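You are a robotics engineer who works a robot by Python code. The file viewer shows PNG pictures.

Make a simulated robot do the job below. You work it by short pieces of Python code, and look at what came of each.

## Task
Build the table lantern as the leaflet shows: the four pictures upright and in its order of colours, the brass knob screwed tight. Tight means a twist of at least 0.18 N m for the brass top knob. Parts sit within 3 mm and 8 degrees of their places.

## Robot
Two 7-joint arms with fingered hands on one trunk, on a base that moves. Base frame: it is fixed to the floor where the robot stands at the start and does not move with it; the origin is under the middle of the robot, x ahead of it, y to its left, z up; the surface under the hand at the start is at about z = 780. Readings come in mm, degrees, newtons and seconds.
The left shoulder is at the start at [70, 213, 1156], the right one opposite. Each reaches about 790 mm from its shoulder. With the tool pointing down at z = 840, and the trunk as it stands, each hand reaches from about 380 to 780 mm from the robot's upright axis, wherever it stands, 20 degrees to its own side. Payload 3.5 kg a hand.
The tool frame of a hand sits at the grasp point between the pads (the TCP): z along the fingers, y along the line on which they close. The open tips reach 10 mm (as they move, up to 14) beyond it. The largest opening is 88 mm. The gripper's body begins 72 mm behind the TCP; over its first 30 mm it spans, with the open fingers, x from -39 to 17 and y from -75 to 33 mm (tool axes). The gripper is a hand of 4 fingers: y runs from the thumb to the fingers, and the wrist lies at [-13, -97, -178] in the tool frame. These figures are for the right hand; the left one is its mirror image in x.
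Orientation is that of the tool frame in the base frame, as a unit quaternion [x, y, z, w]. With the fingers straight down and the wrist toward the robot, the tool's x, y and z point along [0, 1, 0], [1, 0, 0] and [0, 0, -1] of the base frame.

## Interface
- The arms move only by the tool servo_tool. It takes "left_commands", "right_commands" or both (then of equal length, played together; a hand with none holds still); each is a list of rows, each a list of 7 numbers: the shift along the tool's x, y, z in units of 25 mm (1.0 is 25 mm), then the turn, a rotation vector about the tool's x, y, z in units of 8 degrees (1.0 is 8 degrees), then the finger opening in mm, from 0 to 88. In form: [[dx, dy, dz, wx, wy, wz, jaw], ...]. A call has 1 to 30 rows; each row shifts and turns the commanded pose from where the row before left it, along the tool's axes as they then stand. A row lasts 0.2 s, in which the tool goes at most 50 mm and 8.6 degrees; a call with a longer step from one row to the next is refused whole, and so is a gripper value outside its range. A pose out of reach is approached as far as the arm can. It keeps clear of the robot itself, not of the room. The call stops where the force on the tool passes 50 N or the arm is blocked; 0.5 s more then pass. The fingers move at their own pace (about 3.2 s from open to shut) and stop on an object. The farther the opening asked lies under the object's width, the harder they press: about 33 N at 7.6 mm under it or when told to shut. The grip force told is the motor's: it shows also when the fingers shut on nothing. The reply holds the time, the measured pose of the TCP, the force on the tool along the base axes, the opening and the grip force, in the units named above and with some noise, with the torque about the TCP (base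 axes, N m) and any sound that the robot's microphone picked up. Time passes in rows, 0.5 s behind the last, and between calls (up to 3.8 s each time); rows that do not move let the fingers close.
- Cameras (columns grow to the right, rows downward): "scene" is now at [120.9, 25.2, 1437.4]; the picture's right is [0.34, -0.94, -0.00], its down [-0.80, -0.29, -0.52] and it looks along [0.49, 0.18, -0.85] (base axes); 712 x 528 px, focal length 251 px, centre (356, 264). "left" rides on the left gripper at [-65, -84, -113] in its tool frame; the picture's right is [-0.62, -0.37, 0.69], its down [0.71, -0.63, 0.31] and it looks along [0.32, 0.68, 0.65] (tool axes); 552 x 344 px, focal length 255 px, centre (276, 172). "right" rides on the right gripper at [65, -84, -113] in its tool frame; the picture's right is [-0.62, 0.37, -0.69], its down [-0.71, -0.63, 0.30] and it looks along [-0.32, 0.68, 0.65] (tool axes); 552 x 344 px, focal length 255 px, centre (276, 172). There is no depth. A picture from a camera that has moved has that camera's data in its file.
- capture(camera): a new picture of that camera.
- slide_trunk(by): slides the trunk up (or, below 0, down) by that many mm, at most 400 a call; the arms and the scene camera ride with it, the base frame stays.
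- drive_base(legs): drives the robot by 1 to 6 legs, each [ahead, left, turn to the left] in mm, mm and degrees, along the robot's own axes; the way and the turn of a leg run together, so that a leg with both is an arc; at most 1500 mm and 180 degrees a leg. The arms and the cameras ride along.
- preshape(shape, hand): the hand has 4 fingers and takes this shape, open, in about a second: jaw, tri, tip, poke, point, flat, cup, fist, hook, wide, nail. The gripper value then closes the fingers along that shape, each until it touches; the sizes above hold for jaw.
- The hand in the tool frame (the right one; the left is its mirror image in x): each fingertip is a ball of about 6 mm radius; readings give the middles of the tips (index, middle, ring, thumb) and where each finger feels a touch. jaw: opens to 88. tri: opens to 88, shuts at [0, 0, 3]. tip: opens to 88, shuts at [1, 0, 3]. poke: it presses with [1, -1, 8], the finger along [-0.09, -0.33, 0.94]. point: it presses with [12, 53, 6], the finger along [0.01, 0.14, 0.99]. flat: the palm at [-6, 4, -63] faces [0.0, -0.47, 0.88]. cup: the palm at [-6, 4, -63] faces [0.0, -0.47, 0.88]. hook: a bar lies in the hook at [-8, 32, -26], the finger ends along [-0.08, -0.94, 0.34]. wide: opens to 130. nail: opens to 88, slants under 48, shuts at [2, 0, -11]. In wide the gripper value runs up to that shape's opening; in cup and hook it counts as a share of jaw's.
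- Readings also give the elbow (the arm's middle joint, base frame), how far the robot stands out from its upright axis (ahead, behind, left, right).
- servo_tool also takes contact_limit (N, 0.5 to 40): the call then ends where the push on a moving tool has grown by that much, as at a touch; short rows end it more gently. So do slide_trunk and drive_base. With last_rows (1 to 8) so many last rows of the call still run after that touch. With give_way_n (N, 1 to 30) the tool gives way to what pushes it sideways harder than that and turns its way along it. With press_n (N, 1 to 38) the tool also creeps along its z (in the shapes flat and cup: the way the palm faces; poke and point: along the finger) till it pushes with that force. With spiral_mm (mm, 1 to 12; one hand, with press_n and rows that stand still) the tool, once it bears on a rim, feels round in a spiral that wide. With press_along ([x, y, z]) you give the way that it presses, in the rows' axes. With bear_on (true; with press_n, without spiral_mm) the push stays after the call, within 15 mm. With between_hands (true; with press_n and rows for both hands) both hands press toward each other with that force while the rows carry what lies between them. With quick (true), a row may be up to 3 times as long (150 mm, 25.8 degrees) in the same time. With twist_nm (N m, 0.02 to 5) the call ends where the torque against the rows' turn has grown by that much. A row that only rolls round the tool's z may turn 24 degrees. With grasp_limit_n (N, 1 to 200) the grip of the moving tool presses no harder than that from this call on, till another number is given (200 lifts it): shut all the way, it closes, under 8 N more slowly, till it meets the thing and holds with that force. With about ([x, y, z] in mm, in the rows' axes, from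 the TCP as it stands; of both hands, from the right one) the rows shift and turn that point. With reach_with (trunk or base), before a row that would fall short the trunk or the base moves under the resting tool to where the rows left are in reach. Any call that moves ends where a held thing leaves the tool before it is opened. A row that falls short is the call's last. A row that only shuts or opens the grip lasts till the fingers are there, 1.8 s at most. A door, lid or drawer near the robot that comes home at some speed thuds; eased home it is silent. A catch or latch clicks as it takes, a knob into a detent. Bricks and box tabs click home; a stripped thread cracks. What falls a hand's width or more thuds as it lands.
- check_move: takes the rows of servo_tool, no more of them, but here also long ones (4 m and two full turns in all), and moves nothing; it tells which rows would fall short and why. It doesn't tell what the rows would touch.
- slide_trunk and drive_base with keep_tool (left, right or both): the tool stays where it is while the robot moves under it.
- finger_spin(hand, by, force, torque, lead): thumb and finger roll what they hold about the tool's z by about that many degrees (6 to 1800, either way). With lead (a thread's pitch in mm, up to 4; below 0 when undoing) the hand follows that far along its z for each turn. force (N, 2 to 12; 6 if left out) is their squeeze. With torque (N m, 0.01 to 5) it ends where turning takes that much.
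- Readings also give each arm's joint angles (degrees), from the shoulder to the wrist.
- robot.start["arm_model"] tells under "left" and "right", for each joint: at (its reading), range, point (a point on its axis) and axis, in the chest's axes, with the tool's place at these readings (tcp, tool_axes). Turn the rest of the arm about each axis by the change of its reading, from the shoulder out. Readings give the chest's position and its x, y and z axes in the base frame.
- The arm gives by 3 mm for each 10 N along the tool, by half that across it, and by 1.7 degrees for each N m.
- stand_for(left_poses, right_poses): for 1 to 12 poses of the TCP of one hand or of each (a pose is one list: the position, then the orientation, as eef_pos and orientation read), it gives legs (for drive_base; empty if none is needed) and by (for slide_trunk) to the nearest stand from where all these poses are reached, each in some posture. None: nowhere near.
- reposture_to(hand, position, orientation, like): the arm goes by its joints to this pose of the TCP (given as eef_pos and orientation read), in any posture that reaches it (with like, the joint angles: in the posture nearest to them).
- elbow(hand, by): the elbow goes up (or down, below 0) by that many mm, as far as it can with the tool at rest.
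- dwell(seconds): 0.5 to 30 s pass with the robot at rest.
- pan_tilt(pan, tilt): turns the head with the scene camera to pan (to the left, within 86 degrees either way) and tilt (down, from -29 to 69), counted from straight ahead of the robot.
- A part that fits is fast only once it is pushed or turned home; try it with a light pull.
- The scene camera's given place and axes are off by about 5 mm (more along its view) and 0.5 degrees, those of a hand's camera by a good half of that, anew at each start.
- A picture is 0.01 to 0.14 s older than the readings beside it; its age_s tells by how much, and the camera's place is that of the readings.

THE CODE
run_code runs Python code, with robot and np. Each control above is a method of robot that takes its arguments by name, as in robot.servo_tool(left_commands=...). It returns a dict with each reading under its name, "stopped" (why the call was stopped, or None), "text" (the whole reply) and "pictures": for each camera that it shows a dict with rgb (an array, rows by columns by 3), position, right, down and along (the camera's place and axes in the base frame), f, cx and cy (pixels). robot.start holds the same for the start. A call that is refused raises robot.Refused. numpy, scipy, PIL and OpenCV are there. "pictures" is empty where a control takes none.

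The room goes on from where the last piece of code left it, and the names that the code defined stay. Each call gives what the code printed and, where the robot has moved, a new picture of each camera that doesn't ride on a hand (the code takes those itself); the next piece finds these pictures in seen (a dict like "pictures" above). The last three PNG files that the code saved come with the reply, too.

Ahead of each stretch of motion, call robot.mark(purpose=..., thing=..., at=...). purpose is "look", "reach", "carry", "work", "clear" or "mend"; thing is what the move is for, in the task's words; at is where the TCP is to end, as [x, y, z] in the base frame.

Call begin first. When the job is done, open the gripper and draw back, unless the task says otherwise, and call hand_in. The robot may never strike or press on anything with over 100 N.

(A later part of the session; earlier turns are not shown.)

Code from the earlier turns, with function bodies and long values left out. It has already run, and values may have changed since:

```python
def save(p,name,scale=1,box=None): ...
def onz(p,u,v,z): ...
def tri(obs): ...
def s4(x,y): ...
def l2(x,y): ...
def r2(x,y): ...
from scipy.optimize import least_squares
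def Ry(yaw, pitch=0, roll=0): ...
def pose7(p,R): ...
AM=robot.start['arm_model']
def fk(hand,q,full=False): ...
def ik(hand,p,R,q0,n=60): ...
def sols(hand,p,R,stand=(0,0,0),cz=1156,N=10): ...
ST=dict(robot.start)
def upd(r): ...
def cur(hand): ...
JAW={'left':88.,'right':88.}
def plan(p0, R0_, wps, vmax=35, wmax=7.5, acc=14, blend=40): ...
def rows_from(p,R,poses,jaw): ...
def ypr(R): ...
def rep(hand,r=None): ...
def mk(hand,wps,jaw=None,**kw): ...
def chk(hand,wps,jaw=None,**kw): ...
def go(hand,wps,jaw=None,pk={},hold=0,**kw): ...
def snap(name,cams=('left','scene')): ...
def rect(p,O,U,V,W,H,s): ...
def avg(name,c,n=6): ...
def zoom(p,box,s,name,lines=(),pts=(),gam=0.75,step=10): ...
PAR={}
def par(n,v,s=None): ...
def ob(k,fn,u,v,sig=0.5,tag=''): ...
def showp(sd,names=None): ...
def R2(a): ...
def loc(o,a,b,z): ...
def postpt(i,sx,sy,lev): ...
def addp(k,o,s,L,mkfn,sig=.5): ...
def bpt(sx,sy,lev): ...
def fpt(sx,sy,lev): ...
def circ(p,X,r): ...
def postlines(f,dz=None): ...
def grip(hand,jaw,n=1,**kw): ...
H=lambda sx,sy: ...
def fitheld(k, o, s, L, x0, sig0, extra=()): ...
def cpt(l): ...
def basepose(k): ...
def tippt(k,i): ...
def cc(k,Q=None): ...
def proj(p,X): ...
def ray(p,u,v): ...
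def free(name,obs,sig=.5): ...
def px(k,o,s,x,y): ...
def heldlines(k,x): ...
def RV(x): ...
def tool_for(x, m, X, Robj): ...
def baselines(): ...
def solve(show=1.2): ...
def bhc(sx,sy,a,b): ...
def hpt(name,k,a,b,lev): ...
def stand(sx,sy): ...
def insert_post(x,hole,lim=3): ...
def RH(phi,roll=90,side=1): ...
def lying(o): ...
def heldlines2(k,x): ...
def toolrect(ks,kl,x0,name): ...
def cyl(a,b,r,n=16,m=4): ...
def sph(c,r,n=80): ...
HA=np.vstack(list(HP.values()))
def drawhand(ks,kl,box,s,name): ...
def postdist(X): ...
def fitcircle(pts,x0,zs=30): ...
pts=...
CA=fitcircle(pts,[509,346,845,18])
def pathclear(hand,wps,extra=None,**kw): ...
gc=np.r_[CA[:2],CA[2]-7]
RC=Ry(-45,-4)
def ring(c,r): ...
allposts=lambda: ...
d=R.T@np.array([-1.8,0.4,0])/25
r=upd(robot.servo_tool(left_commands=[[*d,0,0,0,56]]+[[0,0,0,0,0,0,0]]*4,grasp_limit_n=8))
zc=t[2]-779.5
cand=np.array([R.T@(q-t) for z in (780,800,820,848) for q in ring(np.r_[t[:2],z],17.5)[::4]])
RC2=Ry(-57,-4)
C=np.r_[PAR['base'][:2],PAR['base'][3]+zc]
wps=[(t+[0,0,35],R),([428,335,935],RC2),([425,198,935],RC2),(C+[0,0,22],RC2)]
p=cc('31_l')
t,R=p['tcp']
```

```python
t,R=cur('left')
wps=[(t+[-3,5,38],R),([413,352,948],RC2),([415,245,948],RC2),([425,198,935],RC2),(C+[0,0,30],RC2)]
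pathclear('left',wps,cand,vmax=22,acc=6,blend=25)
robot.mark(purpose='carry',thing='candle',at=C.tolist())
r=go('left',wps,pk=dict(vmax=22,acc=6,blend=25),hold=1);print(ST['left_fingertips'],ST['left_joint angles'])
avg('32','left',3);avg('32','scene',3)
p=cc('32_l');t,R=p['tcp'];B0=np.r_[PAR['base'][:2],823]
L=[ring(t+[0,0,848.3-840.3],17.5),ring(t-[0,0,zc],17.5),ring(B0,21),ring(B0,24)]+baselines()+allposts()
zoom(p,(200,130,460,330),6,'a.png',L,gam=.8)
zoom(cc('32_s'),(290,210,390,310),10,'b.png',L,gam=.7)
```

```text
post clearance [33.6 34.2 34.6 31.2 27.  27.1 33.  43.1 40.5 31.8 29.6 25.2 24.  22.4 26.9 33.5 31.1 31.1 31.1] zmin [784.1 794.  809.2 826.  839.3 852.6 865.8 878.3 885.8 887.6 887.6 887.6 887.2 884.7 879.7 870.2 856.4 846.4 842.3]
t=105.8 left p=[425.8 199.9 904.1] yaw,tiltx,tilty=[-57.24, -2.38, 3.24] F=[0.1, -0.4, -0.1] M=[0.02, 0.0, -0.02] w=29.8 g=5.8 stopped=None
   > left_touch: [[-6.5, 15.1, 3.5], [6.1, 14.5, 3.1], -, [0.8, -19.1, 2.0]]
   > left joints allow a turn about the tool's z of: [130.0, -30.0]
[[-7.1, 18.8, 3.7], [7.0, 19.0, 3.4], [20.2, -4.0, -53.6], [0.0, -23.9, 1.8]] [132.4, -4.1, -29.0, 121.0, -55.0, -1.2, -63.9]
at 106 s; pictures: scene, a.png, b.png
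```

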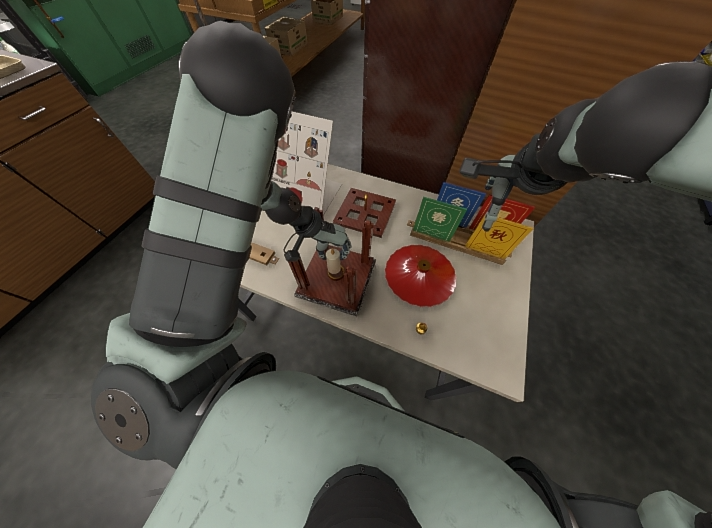

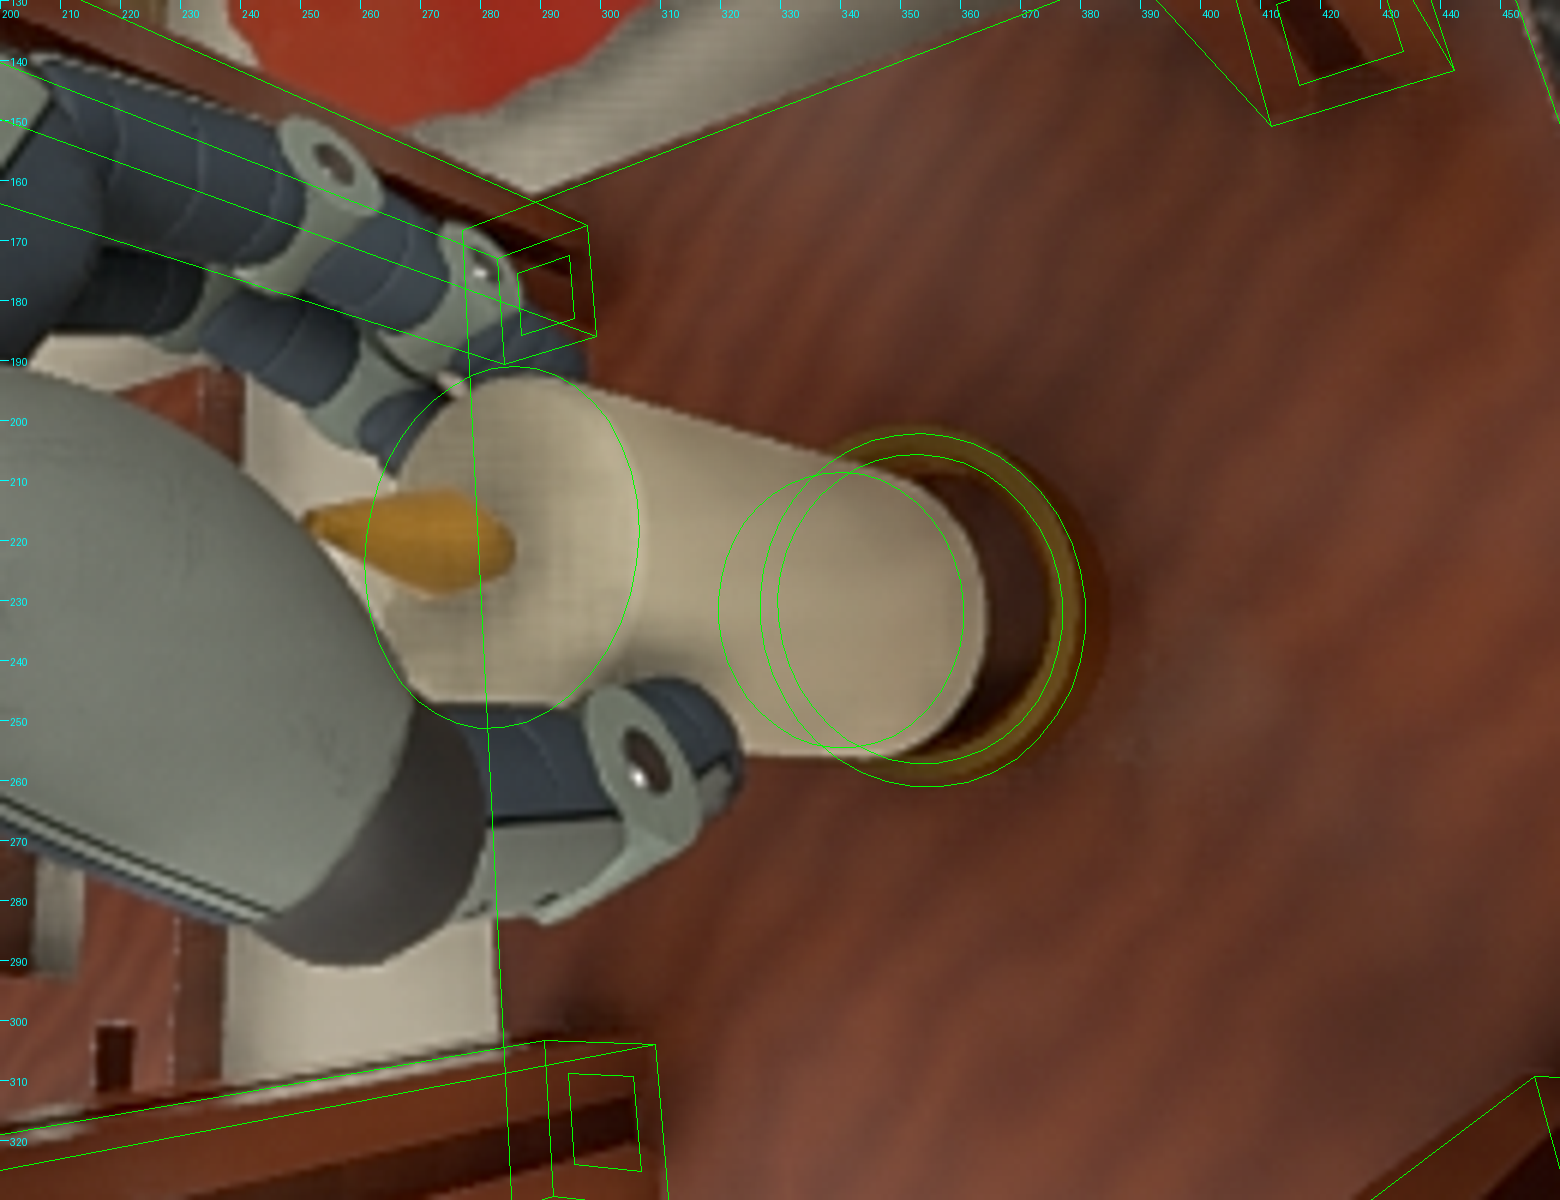

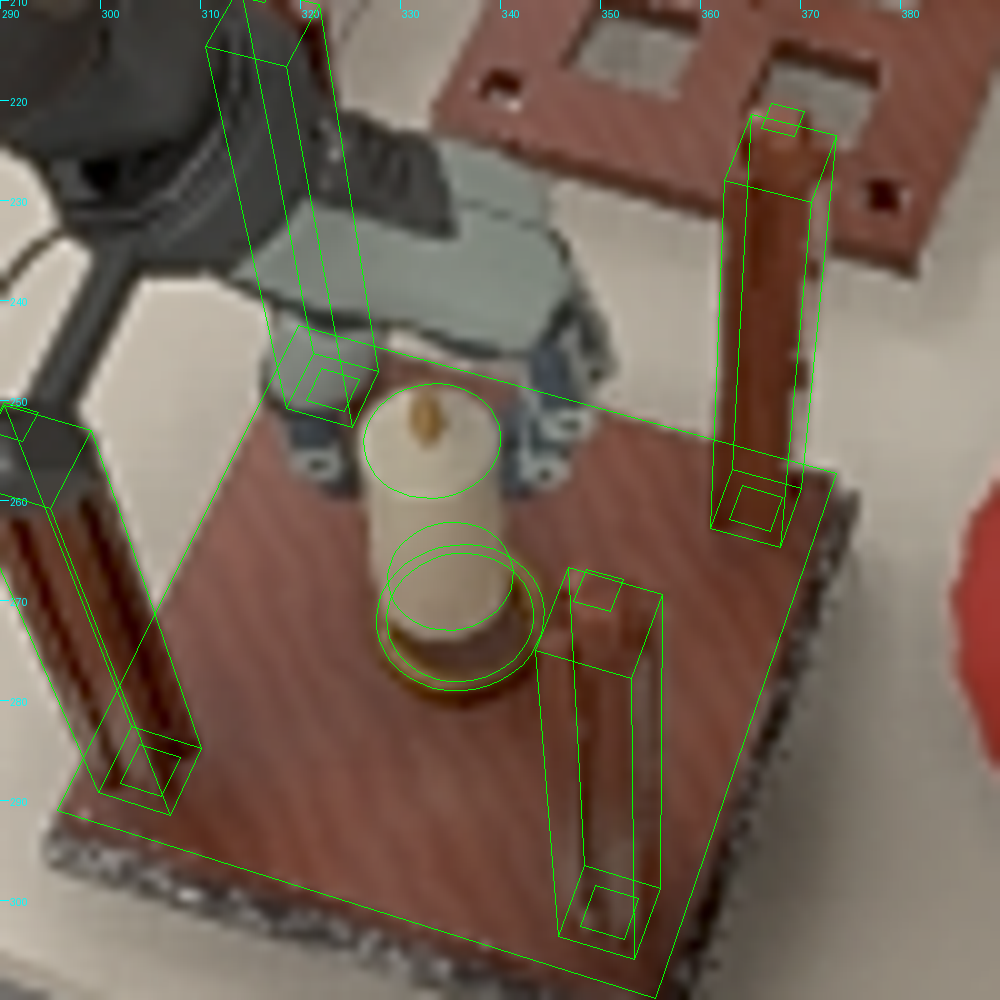

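```python
t,R=cur('left')
r=go('left',[(t+[0.9,-2.6,-14],R),(t+[0.9,-2.6,-34],R)],pk=dict(vmax=3.5,acc=3.5,blend=1),contact_limit=2.5)
avg('33','left',3);avg('33','scene',3)
p=cc('33_l');t,R=p['tcp']
L=[ring(B0+[0,0,57.6],17.5),ring(B0,21),ring(B0,24)]
zoom(p,(200,130,460,330),5,'a.png',L,gam=.8)
zoom(cc('33_s'),(290,210,390,310),9,'b.png',L,gam=.7)
```

```text
t=108.4 left p=[426.9 198.4 875.4] yaw,tiltx,tilty=[-57.24, -2.38, 3.24] F=[-0.8, -0.5, -0.4] M=[0.02, 0.02, 0.02] w=28.5 g=7.5 stopped=stopped in row 11 (left hand): the force on the tool changed by as much as was asked; the commanded pose now lies on the row's line, as far along as the tool got
   > left_touch: [[-6.8, 15.4, 4.1], [6.1, 15.1, 2.9], -, [-1.2, -19.7, 2.2]]
   > left joints allow a turn about the tool's z of: [130.0, -40.0]
   > stopped in row 11 (left hand): the force on the tool changed by as much as was asked; the commanded pose now lies on the row's line, as far along as the tool got
at 108 s; pictures: scene, a.png, b.png
```

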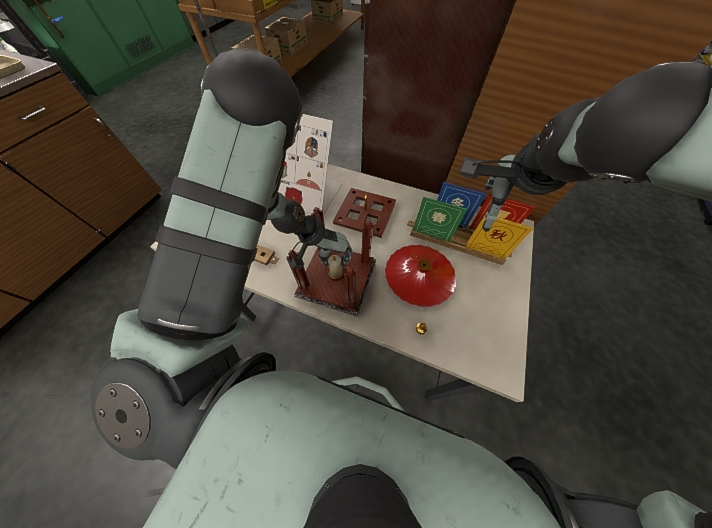

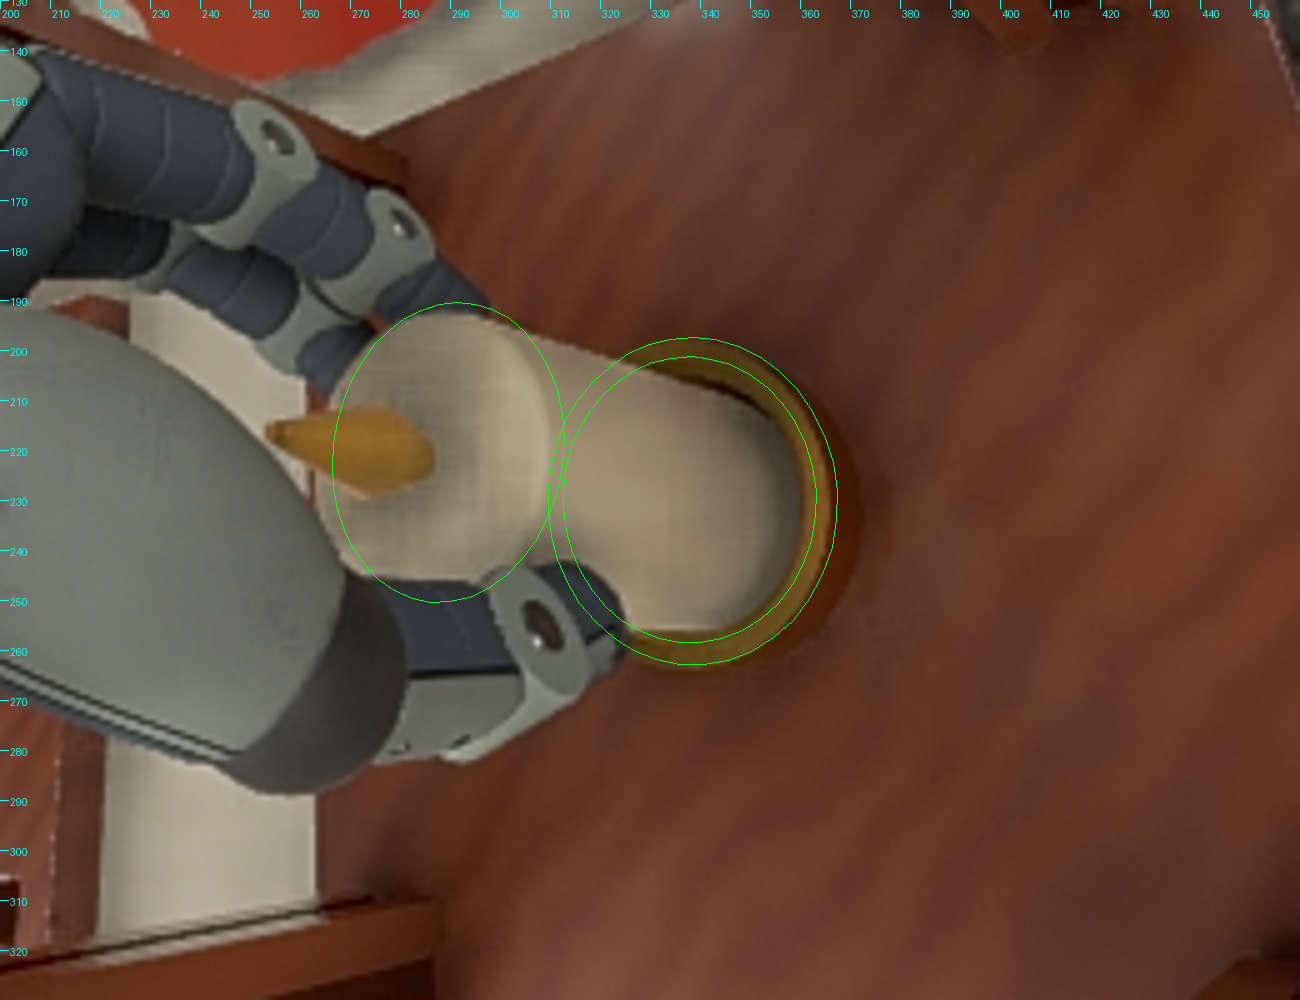

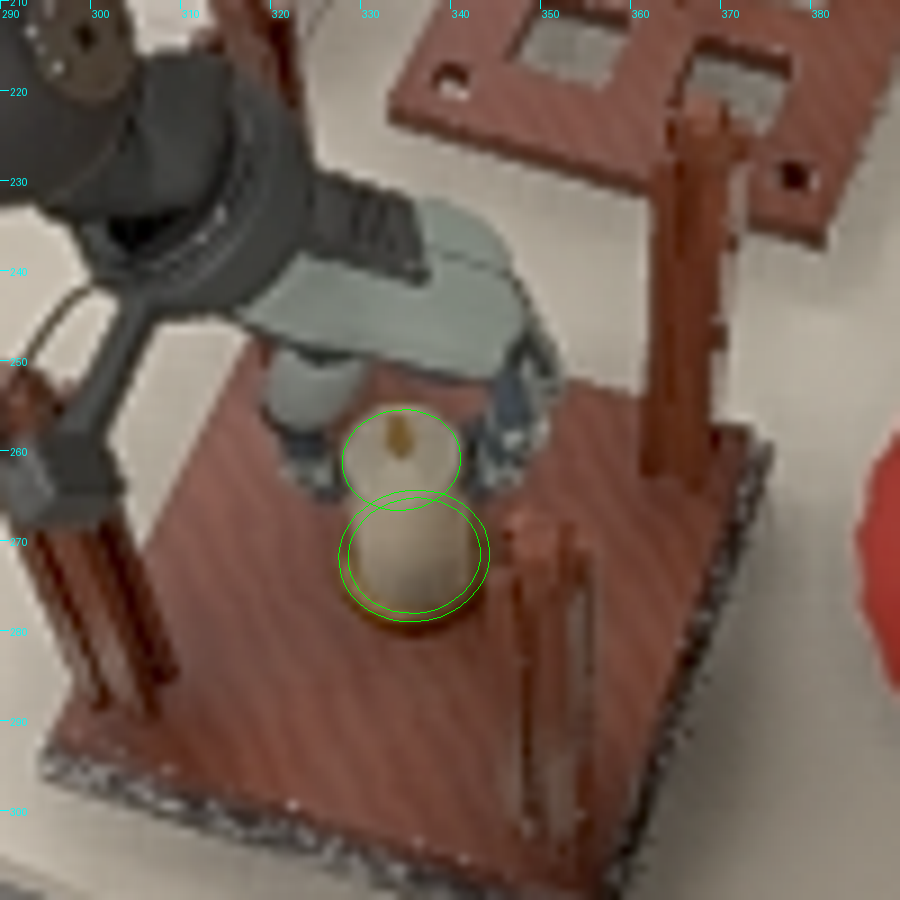

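```python
def rod(a,th):
    a=np.array(a,float);a/=np.linalg.norm(a);K=np.array([[0,-a[2],a[1]],[a[2],0,-a[0]],[-a[1],a[0],0]]);th=np.asarray(th)[...,None,None]
    return np.eye(3)+np.sin(th)*K+(1-np.cos(th))*(K@K)
def ang(a,u,v): return np.arctan2(np.cross(u,v)@a,(u*v).sum(-1)-(u@a)*(v@a))
def dav(R,a,b,c):
    Rc=R@c;lam=np.arctan2(np.cross(b,c)@a,c@a);ac=np.arccos(np.clip(Rc@a,-1,1));out=[]
    for s in (1,-1):
        t2=lam+s*ac;Rb=rod(b,t2);t1=ang(a,Rb@c,Rc);t3=ang(c,np.swapaxes(R,-1,-2)@a,np.swapaxes(Rb,-1,-2)@a);out.append(np.degrees(np.stack([t1,t2,t3],-1)))
    return out
KM={}
for hd in ('left','right'):
    m=AM[hd];A_=np.array(m['axis']);A_/=np.linalg.norm(A_,axis=1)[:,None];P_=np.array(m['point']);q4=np.linspace(25,150,300)
    w=(rod(A_[3],np.radians(q4-m['at'][3]))@(P_[5]-P_[3]))+P_[3]-P_[1];Rt=np.array(m['tool_axes']).T
    KM[hd]=dict(A=A_,P=P_,q4=q4[::-1],d=np.linalg.norm(w,axis=1)[::-1],Rt=Rt,wt=Rt.T@(P_[5]-np.array(m['tcp'])),at=np.array(m['at']),lo=np.array(m['range'])[:,0],hi=np.array(m['range'])[:,1])
print(KM['right']['d'][[0,-1]],KM['right']['wt'])
PS=np.radians(np.arange(0,360,5.))
def aik(hand,p,R,stand=(0,0,0),cz=1156):
    K=KM[hand];Rz=rod([0,0,1],np.radians(stand[2]));o=np.array([stand[0]+5,stand[1],cz])
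    pc=Rz.T@(np.array(p)-o);Rc=Rz.T@R;Wv=pc+Rc@K['wt']-K['P'][1];d=np.linalg.norm(Wv)
    if not K['d'][0]<d<K['d'][-1]: return -50,None,None
    q4=np.interp(d,K['d'],K['q4']);R4=rod(K['A'][3],np.radians(q4-K['at'][3]));w=R4@(K['P'][5]-K['P'][3])+K['P'][3]-K['P'][1]
    c=np.cross(w,Wv);Rs=rod(Wv,PS)@rod(c,np.arctan2(np.linalg.norm(c),w@Wv));Rw=np.swapaxes(Rs@R4,1,2)@Rc@K['Rt'].T
    wrap=lambda q:(q+180)%360-180
    S=[wrap(s+K['at'][:3]) for s in dav(Rs,*K['A'][:3])];Wq=[wrap(s+K['at'][4:]) for s in dav(Rw,*K['A'][4:])]
    s=np.where((np.abs(S[0][:,1])<90)[:,None],S[0],S[1]);w_=np.where((np.abs(Wq[0][:,0])<90)[:,None],Wq[0],Wq[1])
    q=np.c_[s,np.full(len(PS),q4),w_];mg=np.minimum(q-K['lo'],K['hi']-q).min(1);mg=np.minimum(mg,q4-25)
    el=Rs@(K['P'][3]-K['P'][1])+K['P'][1]
    mg[np.abs(el[:,1])<130]=-50
    i=mg.argmax();return mg[i],q[i],Rz@el[i]+o
print(aik('right',*cur('right')),ST['right_joint angles'])
print('table foot R',onz(cc('2_s'),427,395,10),'foot L',onz(cc('2_s'),240,340,10),'table near corners',onz(cc('2_s'),523,399,778),onz(cc('2_s'),151,246,778))
zoom(cc('2_s'),(395,170,545,280),9,'a.png');zoom(cc('29_l'),(320,125,470,245),9,'b.png');zoom(cc('0_r'),(130,85,325,255),7,'c.png')
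```

```text
[211.  561.6] [ -12.6  -96.9 -177.8]
(np.float64(20.617693975971008), array([148.7,  22.3,  60.1, 111. ,  63.4, -11.6,  -4. ]), array([ 230.5, -302.2, 1390.4])) [155.2, 17.0, 52.0, 111.3, 54.0, -15.2, 0.1]
table foot R [ 321.2 -291.5   10. ] foot L [227.1 761.3  10. ] table near corners [ 281.7 -335.9  778. ] [325.  811.4 778. ]
at 108 s; pictures: a.png, b.png, c.png
```

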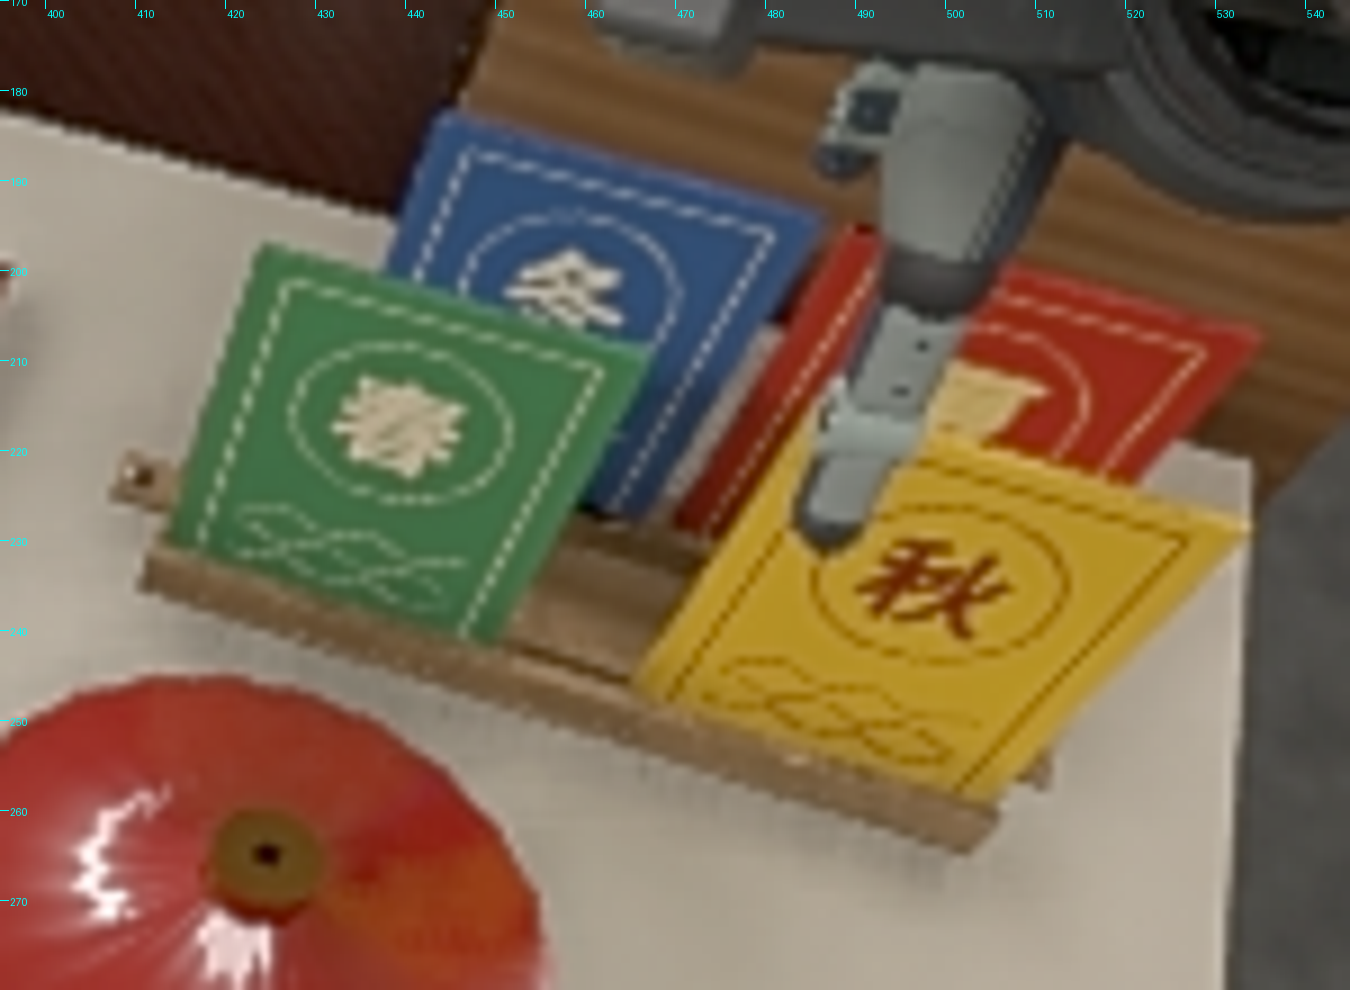

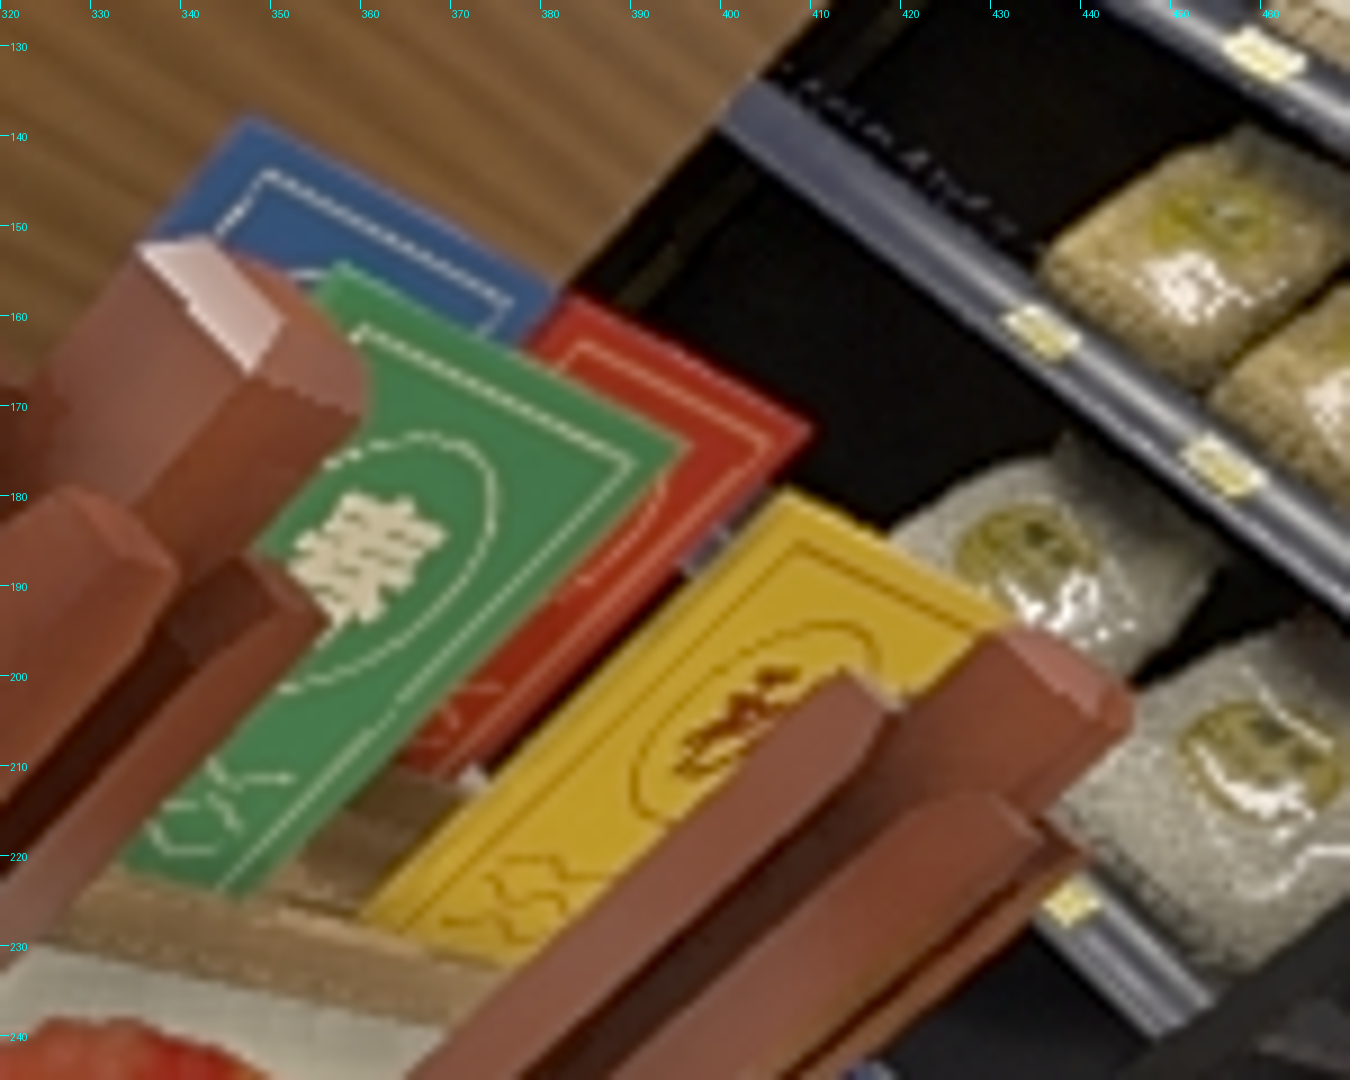

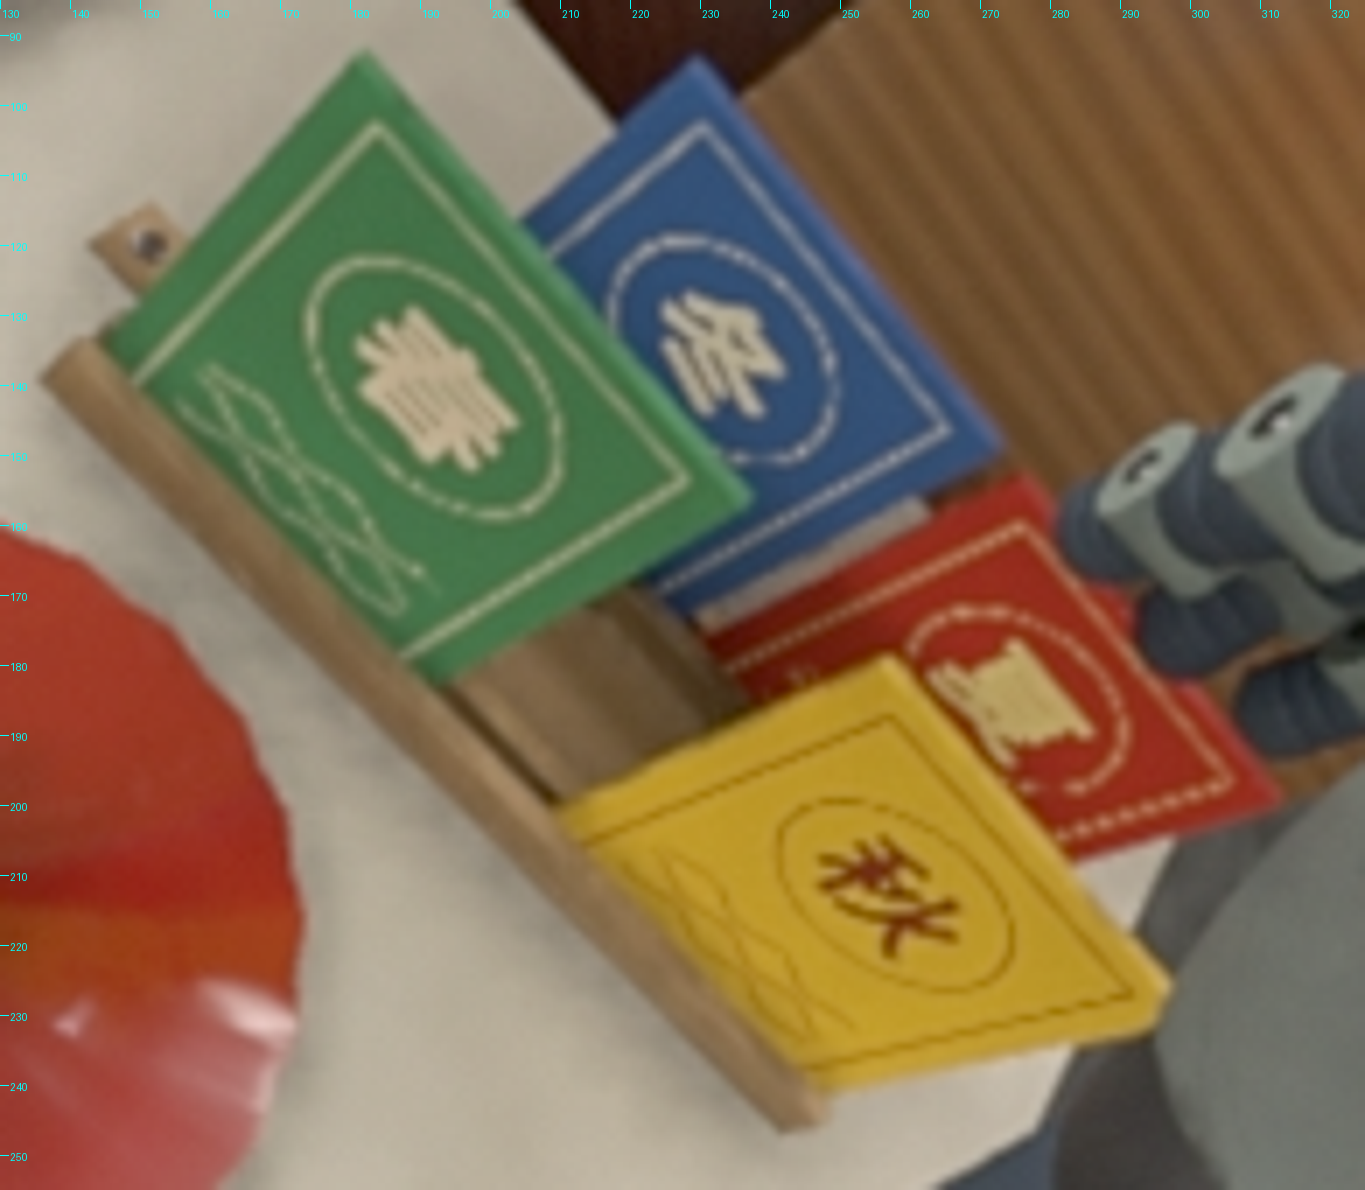

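```python
for n,v in dict(g=[678,-32],y=[668,-197],b=[745,-75],r=[738,-207]).items(): par('pan_'+n,v)
par('pan',[-2.5,942,52,9,61,2])
def ppt(c,sy,kind):
    def fn(Q):
        yaw,zt,fw,ft,pw,th=Q['pan'];o=np.r_[Q['pan_'+c],yaw]
        return loc(o,-th,sy*fw,zt-ft) if kind==0 else loc(o,kind*th,sy*pw,zt)
    return fn
addp('2_s',(395,170),9,[('g',1,0,286,282),('g',-1,0,604,369),('b',1,0,467,152),('b',-1,0,773,233),('r',-1,0,1204,350),('y',-1,0,1190,538)],ppt,.4)
addp('29_l',(320,125),9,[('g',1,0,362,327),('g',-1,0,633,461),('b',1,0,267,173),('b',-1,0,512,299),('r',1,0,583,342),('r',-1,0,768,438),('y',1,0,803,541),('g',-1,-1,693,444),('r',-1,-1,816,429)],ppt,.4)
addp('0_r',(130,85),7,[('g',1,0,377,124),('g',-1,0,688,480),('b',1,0,703,122),('b',-1,0,950,429),('r',1,0,1023,523),('r',-1,0,1233,782),('y',1,0,892,714),('y',-1,0,1133,994),('g',1,1,368,46),('g',-1,1,755,495),('g',-1,-1,737,515),('b',1,1,701,52),('b',-1,1,1006,442),('r',-1,1,1285,797)],ppt,.4)
ob('29_l',lambda Q:Q['roof'],130+1289/5,130+711/5,.4,'roof')
import time;t0=time.time();sd=solve(1.5);print(time.time()-t0);showp(sd,['cam_l','cam_r','cam_s','base','pan','pan_g','pan_y','pan_b','pan_r','roof','frame','dims'])
yb=PAR['base'][2];yp=PAR['pan'][0];d=PAR['dims'][0]
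slot=dict(y=(loc(PAR['base'],0,d,0)[:2],yb+90),b=(loc(PAR['base'],d,0,0)[:2],yb),r=(loc(PAR['base'],-d,0,0)[:2],yb),g=(loc(PAR['base'],0,-d,0)[:2],yb+90))
def pm(c,st,cz,roll,which):
    o,y,zs=(PAR['pan_'+c],yp,(925,970)) if which==0 else slot[c]+((955,1140),)
    return min(aik('right',np.r_[o,z],Ry(y,0,roll),st,cz)[0] for z in zs)
res=[]
for sx in (0,40,80,120):
  for sy in (0,75,150,225,300):
    for hd in (-45,-30,-15,0,15,30):
      for cz in (1080,1156,1230):
        ms=[[pm(c,(sx,sy,hd),cz,0,w) for w in (0,1)] for c in 'ybrg']
        res.append((np.sort(np.ravel(ms))[:2].mean(),sx,sy,hd,cz,np.round(ms).ravel()))
res.sort(key=lambda a:-a[0])
for a in res[:12]: print(a)
```

```text
cost 194.8 n 416
  out 3_l postpt(3, -1, -1, 1) [291.  220.6] [-1.1 -1.3]
4.9680585861206055
cam_l [-2.4, -3.57, -3.1, -0.24, 0.18, 0.29] +- [0.7, 0.5, 1.0, 0.1, 0.1, 0.1]
cam_r [-2.52, 1.02, 0.99, 0.06, -0.08, 0.11] +- [0.9, 0.8, 1.6, 0.2, 0.2, 0.1]
cam_s [-3.18, -1.44, -10.5, -0.41, 0.18, -0.3] +- [1.8, 2.0, 4.2, 0.2, 0.1, 0.1]
base [424.57, 197.94, 2.07, 812.63] +- [0.6, 0.5, 0.1, 1.3]
pan [-2.31, 946.09, 48.62, 8.04, 60.88, 2.73] +- [0.3, 1.1, 0.3, 0.6, 0.4, 0.4]
pan_g [668.09, -33.4] +- [1.2, 0.9]
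pan_y [661.64, -203.01] +- [1.4, 1.5]
pan_b [746.6, -76.39] +- [1.6, 1.1]
pan_r [741.0, -206.27] +- [1.7, 1.6]
roof [525.33, -32.85, 837.44] +- [0.8, 1.0, 1.1]
frame [704.84, 204.99, -0.14, 794.13] +- [1.3, 0.6, 0.1, 1.5]
dims [68.08, 87.5, 87.26, 69.88] +- [0.2, 0.3, 0.4, 0.9]
(np.float64(15.649752507230431), 0, 75, 15, 1156, array([38., 35., 29., 20., 27., 11., 42., 28.]))
(np.float64(14.102443325185043), 0, 75, 30, 1230, array([46., 34., 44., 20., 38., 11., 42., 17.]))
(np.float64(13.464644103486108), 0, 0, 30, 1156, array([34., 37., 43., 18., 44.,  9., 34., 23.]))
(np.float64(12.338982174147404), 0, 0, 30, 1230, array([42., 41., 43., 20., 45.,  5., 45., 25.]))
(np.float64(10.842465665532359), 0, 75, 15, 1230, array([49., 37., 21., 18., 19.,  3., 46., 31.]))
(np.float64(10.042960251380492), 0, 75, 15, 1080, array([32., 32., 28., 15., 26.,  5., 34., 27.]))
(np.float64(9.494647787989322), 0, 75, 30, 1156, array([39., 32., 43., 13., 44.,  6., 32., 14.]))
(np.float64(9.418353648497444), 40, 75, 15, 1156, array([34., 37., 46., 17., 44.,  2., 38., 19.]))
(np.float64(9.08901918800559), 0, 150, 15, 1156, array([42., 35., 28., 17., 13.,  5., 41., 22.]))
(np.float64(8.987329917316188), 40, 0, 30, 1156, array([30., 37., 37., 15., 39.,  3., 31., 15.]))
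(np.float64(8.578772259289934), 0, 0, 30, 1080, array([28., 32., 36., 13., 38.,  4., 26., 23.]))
(np.float64(7.987434203643659), 40, 150, 15, 1230, array([47., 29., 42., 20., 30.,  1., 46., 15.]))
at 108 s; pictures: none, as the robot has not moved
```

```python
res=[]
Cc=PAR['base'][:2]
for sx in (-40,-20,0,30):
  for sy in (0,40,80,120):
    for hd in (0,10,20,30):
      for cz in (1156,1200):
        st=(sx,sy,hd)
        b=[max((min(pm(c,st,cz,ro,0),pm(c,st,cz,ro,1))-abs(ro)*.1,ro) for ro in (-20,0,20)) for c in 'ybrg']
        o=[max((min(aik('right',p_,Ry(y),st,cz)[0] for p_ in ps_),y) for y in ys) for ps_,ys in [([[705,205,800]],(0,45,90)),([[525,-33,830]],(0,45,90)),([[362,-70,790]],(0,45,90)),([[*Cc,990],[*Cc,1110]],(0,45,90))]]
        res.append((min(a[0] for a in b),sx,sy,hd,cz,[(round(a[0]),a[1]) for a in b],[(round(a[0]),a[1]) for a in o],[round(aik('left',[705,205,800],Ry(y),st,cz)[0]) for y in (0,-45)]))
res.sort(key=lambda a:-a[0])
for a in res[:16]: print(round(a[0]),a[1:])
print(Ry(0,0,20)@KM['right']['wt'])
```

```text
16 (-40, 0, 30, 1200, [(41, 0), (25, 20), (16, 20), (37, 20)], [(-50, 90), (58, 90), (25, 90), (40, 90)], [-50, -50])
16 (-20, 0, 20, 1156, [(28, 0), (25, 20), (16, 20), (39, 20)], [(-50, 90), (55, 90), (19, 90), (39, 90)], [-50, -50])
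14 (-20, 0, 30, 1200, [(41, 0), (24, 20), (14, 20), (39, 20)], [(-50, 90), (52, 90), (21, 90), (37, 90)], [-50, -50])
14 (-20, 0, 20, 1200, [(29, 0), (20, 20), (14, 20), (42, 20)], [(-50, 90), (58, 90), (26, 90), (41, 90)], [-50, -50])
14 (0, 0, 20, 1156, [(29, 0), (24, 20), (14, 20), (40, 20)], [(-50, 90), (49, 90), (15, 90), (40, 90)], [-50, -50])
13 (-20, 80, 20, 1200, [(41, 0), (23, 0), (13, 0), (38, 20)], [(-50, 90), (58, 90), (28, 90), (34, 90)], [-50, -50])
13 (-40, 0, 30, 1156, [(38, 0), (22, 20), (13, 20), (34, 20)], [(-50, 90), (52, 90), (17, 90), (37, 90)], [-50, -50])
13 (-40, 40, 30, 1200, [(43, 20), (23, 0), (13, 0), (35, 20)], [(-50, 90), (58, 90), (26, 90), (34, 90)], [-50, -50])
13 (-20, 40, 30, 1200, [(44, 20), (21, 20), (13, 0), (34, 20)], [(-50, 90), (52, 90), (22, 90), (30, 90)], [-50, -50])
12 (0, 0, 30, 1200, [(40, 20), (23, 20), (12, 20), (37, 20)], [(-50, 90), (46, 90), (18, 90), (33, 90)], [-50, -50])
12 (0, 40, 30, 1200, [(42, 20), (20, 20), (12, 0), (32, 20)], [(-50, 90), (46, 90), (19, 90), (26, 90)], [-50, -50])
12 (-20, 40, 20, 1156, [(35, 0), (23, 20), (12, 0), (36, 20)], [(-50, 90), (55, 90), (19, 90), (40, 90)], [-50, -50])
12 (0, 40, 20, 1200, [(36, 0), (25, 20), (12, 20), (41, 20)], [(-50, 90), (54, 90), (23, 90), (36, 90)], [-50, -50])
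12 (-20, 0, 30, 1156, [(37, 20), (21, 20), (12, 20), (35, 20)], [(-50, 90), (46, 90), (13, 90), (37, 90)], [-50, -50])
12 (-20, 40, 20, 1200, [(36, 0), (21, 20), (12, 20), (39, 20)], [(-50, 90), (59, 90), (26, 90), (41, 90)], [-50, -50])
12 (0, 40, 10, 1156, [(24, 0), (17, 20), (12, 20), (39, 20)], [(-50, 90), (58, 90), (22, 90), (36, 90)], [-50, -50])
[-96.9 -72.7 162.8]
at 108 s; pictures: none, as the robot has not moved
```

```python
PK=np.array([484,436,1005.]);print(aik('left',PK,Ry(-72),(0,60,18)),aik('left',PK,Ry(-72)),aik('right',*cur('right'),(0,60,18)))
t,R=cur('left')
wps=[(t+[0,0,125],R),([430,300,1010],Ry(-63)),(PK,Ry(-72))]
pathclear('left',wps,vmax=32,acc=8,blend=35);chk('left',wps,vmax=32,acc=8,blend=35)
robot.mark(purpose='clear',thing='candle',at=PK.tolist())
r=grip('left',56,1)
r=go('left',wps,pk=dict(vmax=32,acc=8,blend=35),hold=1)
avg('34','left',3);avg('34','scene',3)
B0=np.r_[PAR['base'][:2],823.5];L=[ring(B0+[0,0,59],17.5),ring(B0,24)]+baselines()+allposts()
zoom(cc('34_l'),(150,0,552,300),4,'a.png',L,gam=.7)
zoom(cc('34_s'),(270,190,400,325),8,'b.png',L,gam=.7)
```

```text
(np.float64(32.240369879701895), array([ 107.2,   34.9,   45.7,   57.2,   38.5,  -61.7, -135.1]), array([ 192.5,  503.7, 1213. ])) (np.float64(36.63562315940237), array([ 133.4,   58.8,    9. ,   66.1,   26. ,  -67.4, -133.3]), array([ 205.2,  462.5, 1243.7])) (np.float64(0.4882154546426136), array([169.5,  58.2,  45. , 129.7,  81.7,  -8.2, -12.6]), array([ 257.4, -334.9, 1322.5]))
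post clearance [ 25.5  29.9  29.9  30.1  37.9  47.   50.   42.   29.6  29.6  46.3  64.7  85.7 102.9 114.  118.6] zmin [ 877.8  890.6  910.9  938.8  968.7  990.7 1001.3 1005.1 1008.1 1009.1 1008.3 1007.3 1006.3 1005.6 1005.2 1005. ]
16 every row is in reach
left fingertips at the last pose, as now bent (base frame): [[481.0, 414.0, 1003.0], [495.0, 419.0, 1003.0], [501.0, 444.0, 1061.0], [474.0, 457.0, 1003.0]]
t=110.0 left p=[426.1 197.3 874.3] yaw,tiltx,tilty=[-57.24, -2.38, 3.24] F=[0.2, 0.9, -0.1] M=[0.01, 0.0, 0.06] w=57.4 g=0.0 stopped=None
   > left_mean force: [0.13, -0.28, 0.19]
   > right_mean force: [0.2, 0.05, -0.04]
   > left joints allow a turn about the tool's z of: [130.0, -40.0]
   tips [[-7.9, 31.8, 3.7], [8.0, 33.8, 2.9], [20.4, -6.3, -47.0], [-0.1, -35.4, 2.7]]
t=114.4 left p=[ 483.7  435.4 1005.3] yaw,tiltx,tilty=[-71.58, -0.06, 0.34] F=[-0.1, -0.6, 0.1] M=[0.05, 0.0, -0.02] w=57.6 g=0.0 stopped=None
   > left joints allow a turn about the tool's z of: [10.0, -340.0]
at 114 s; pictures: scene, a.png, b.png
```

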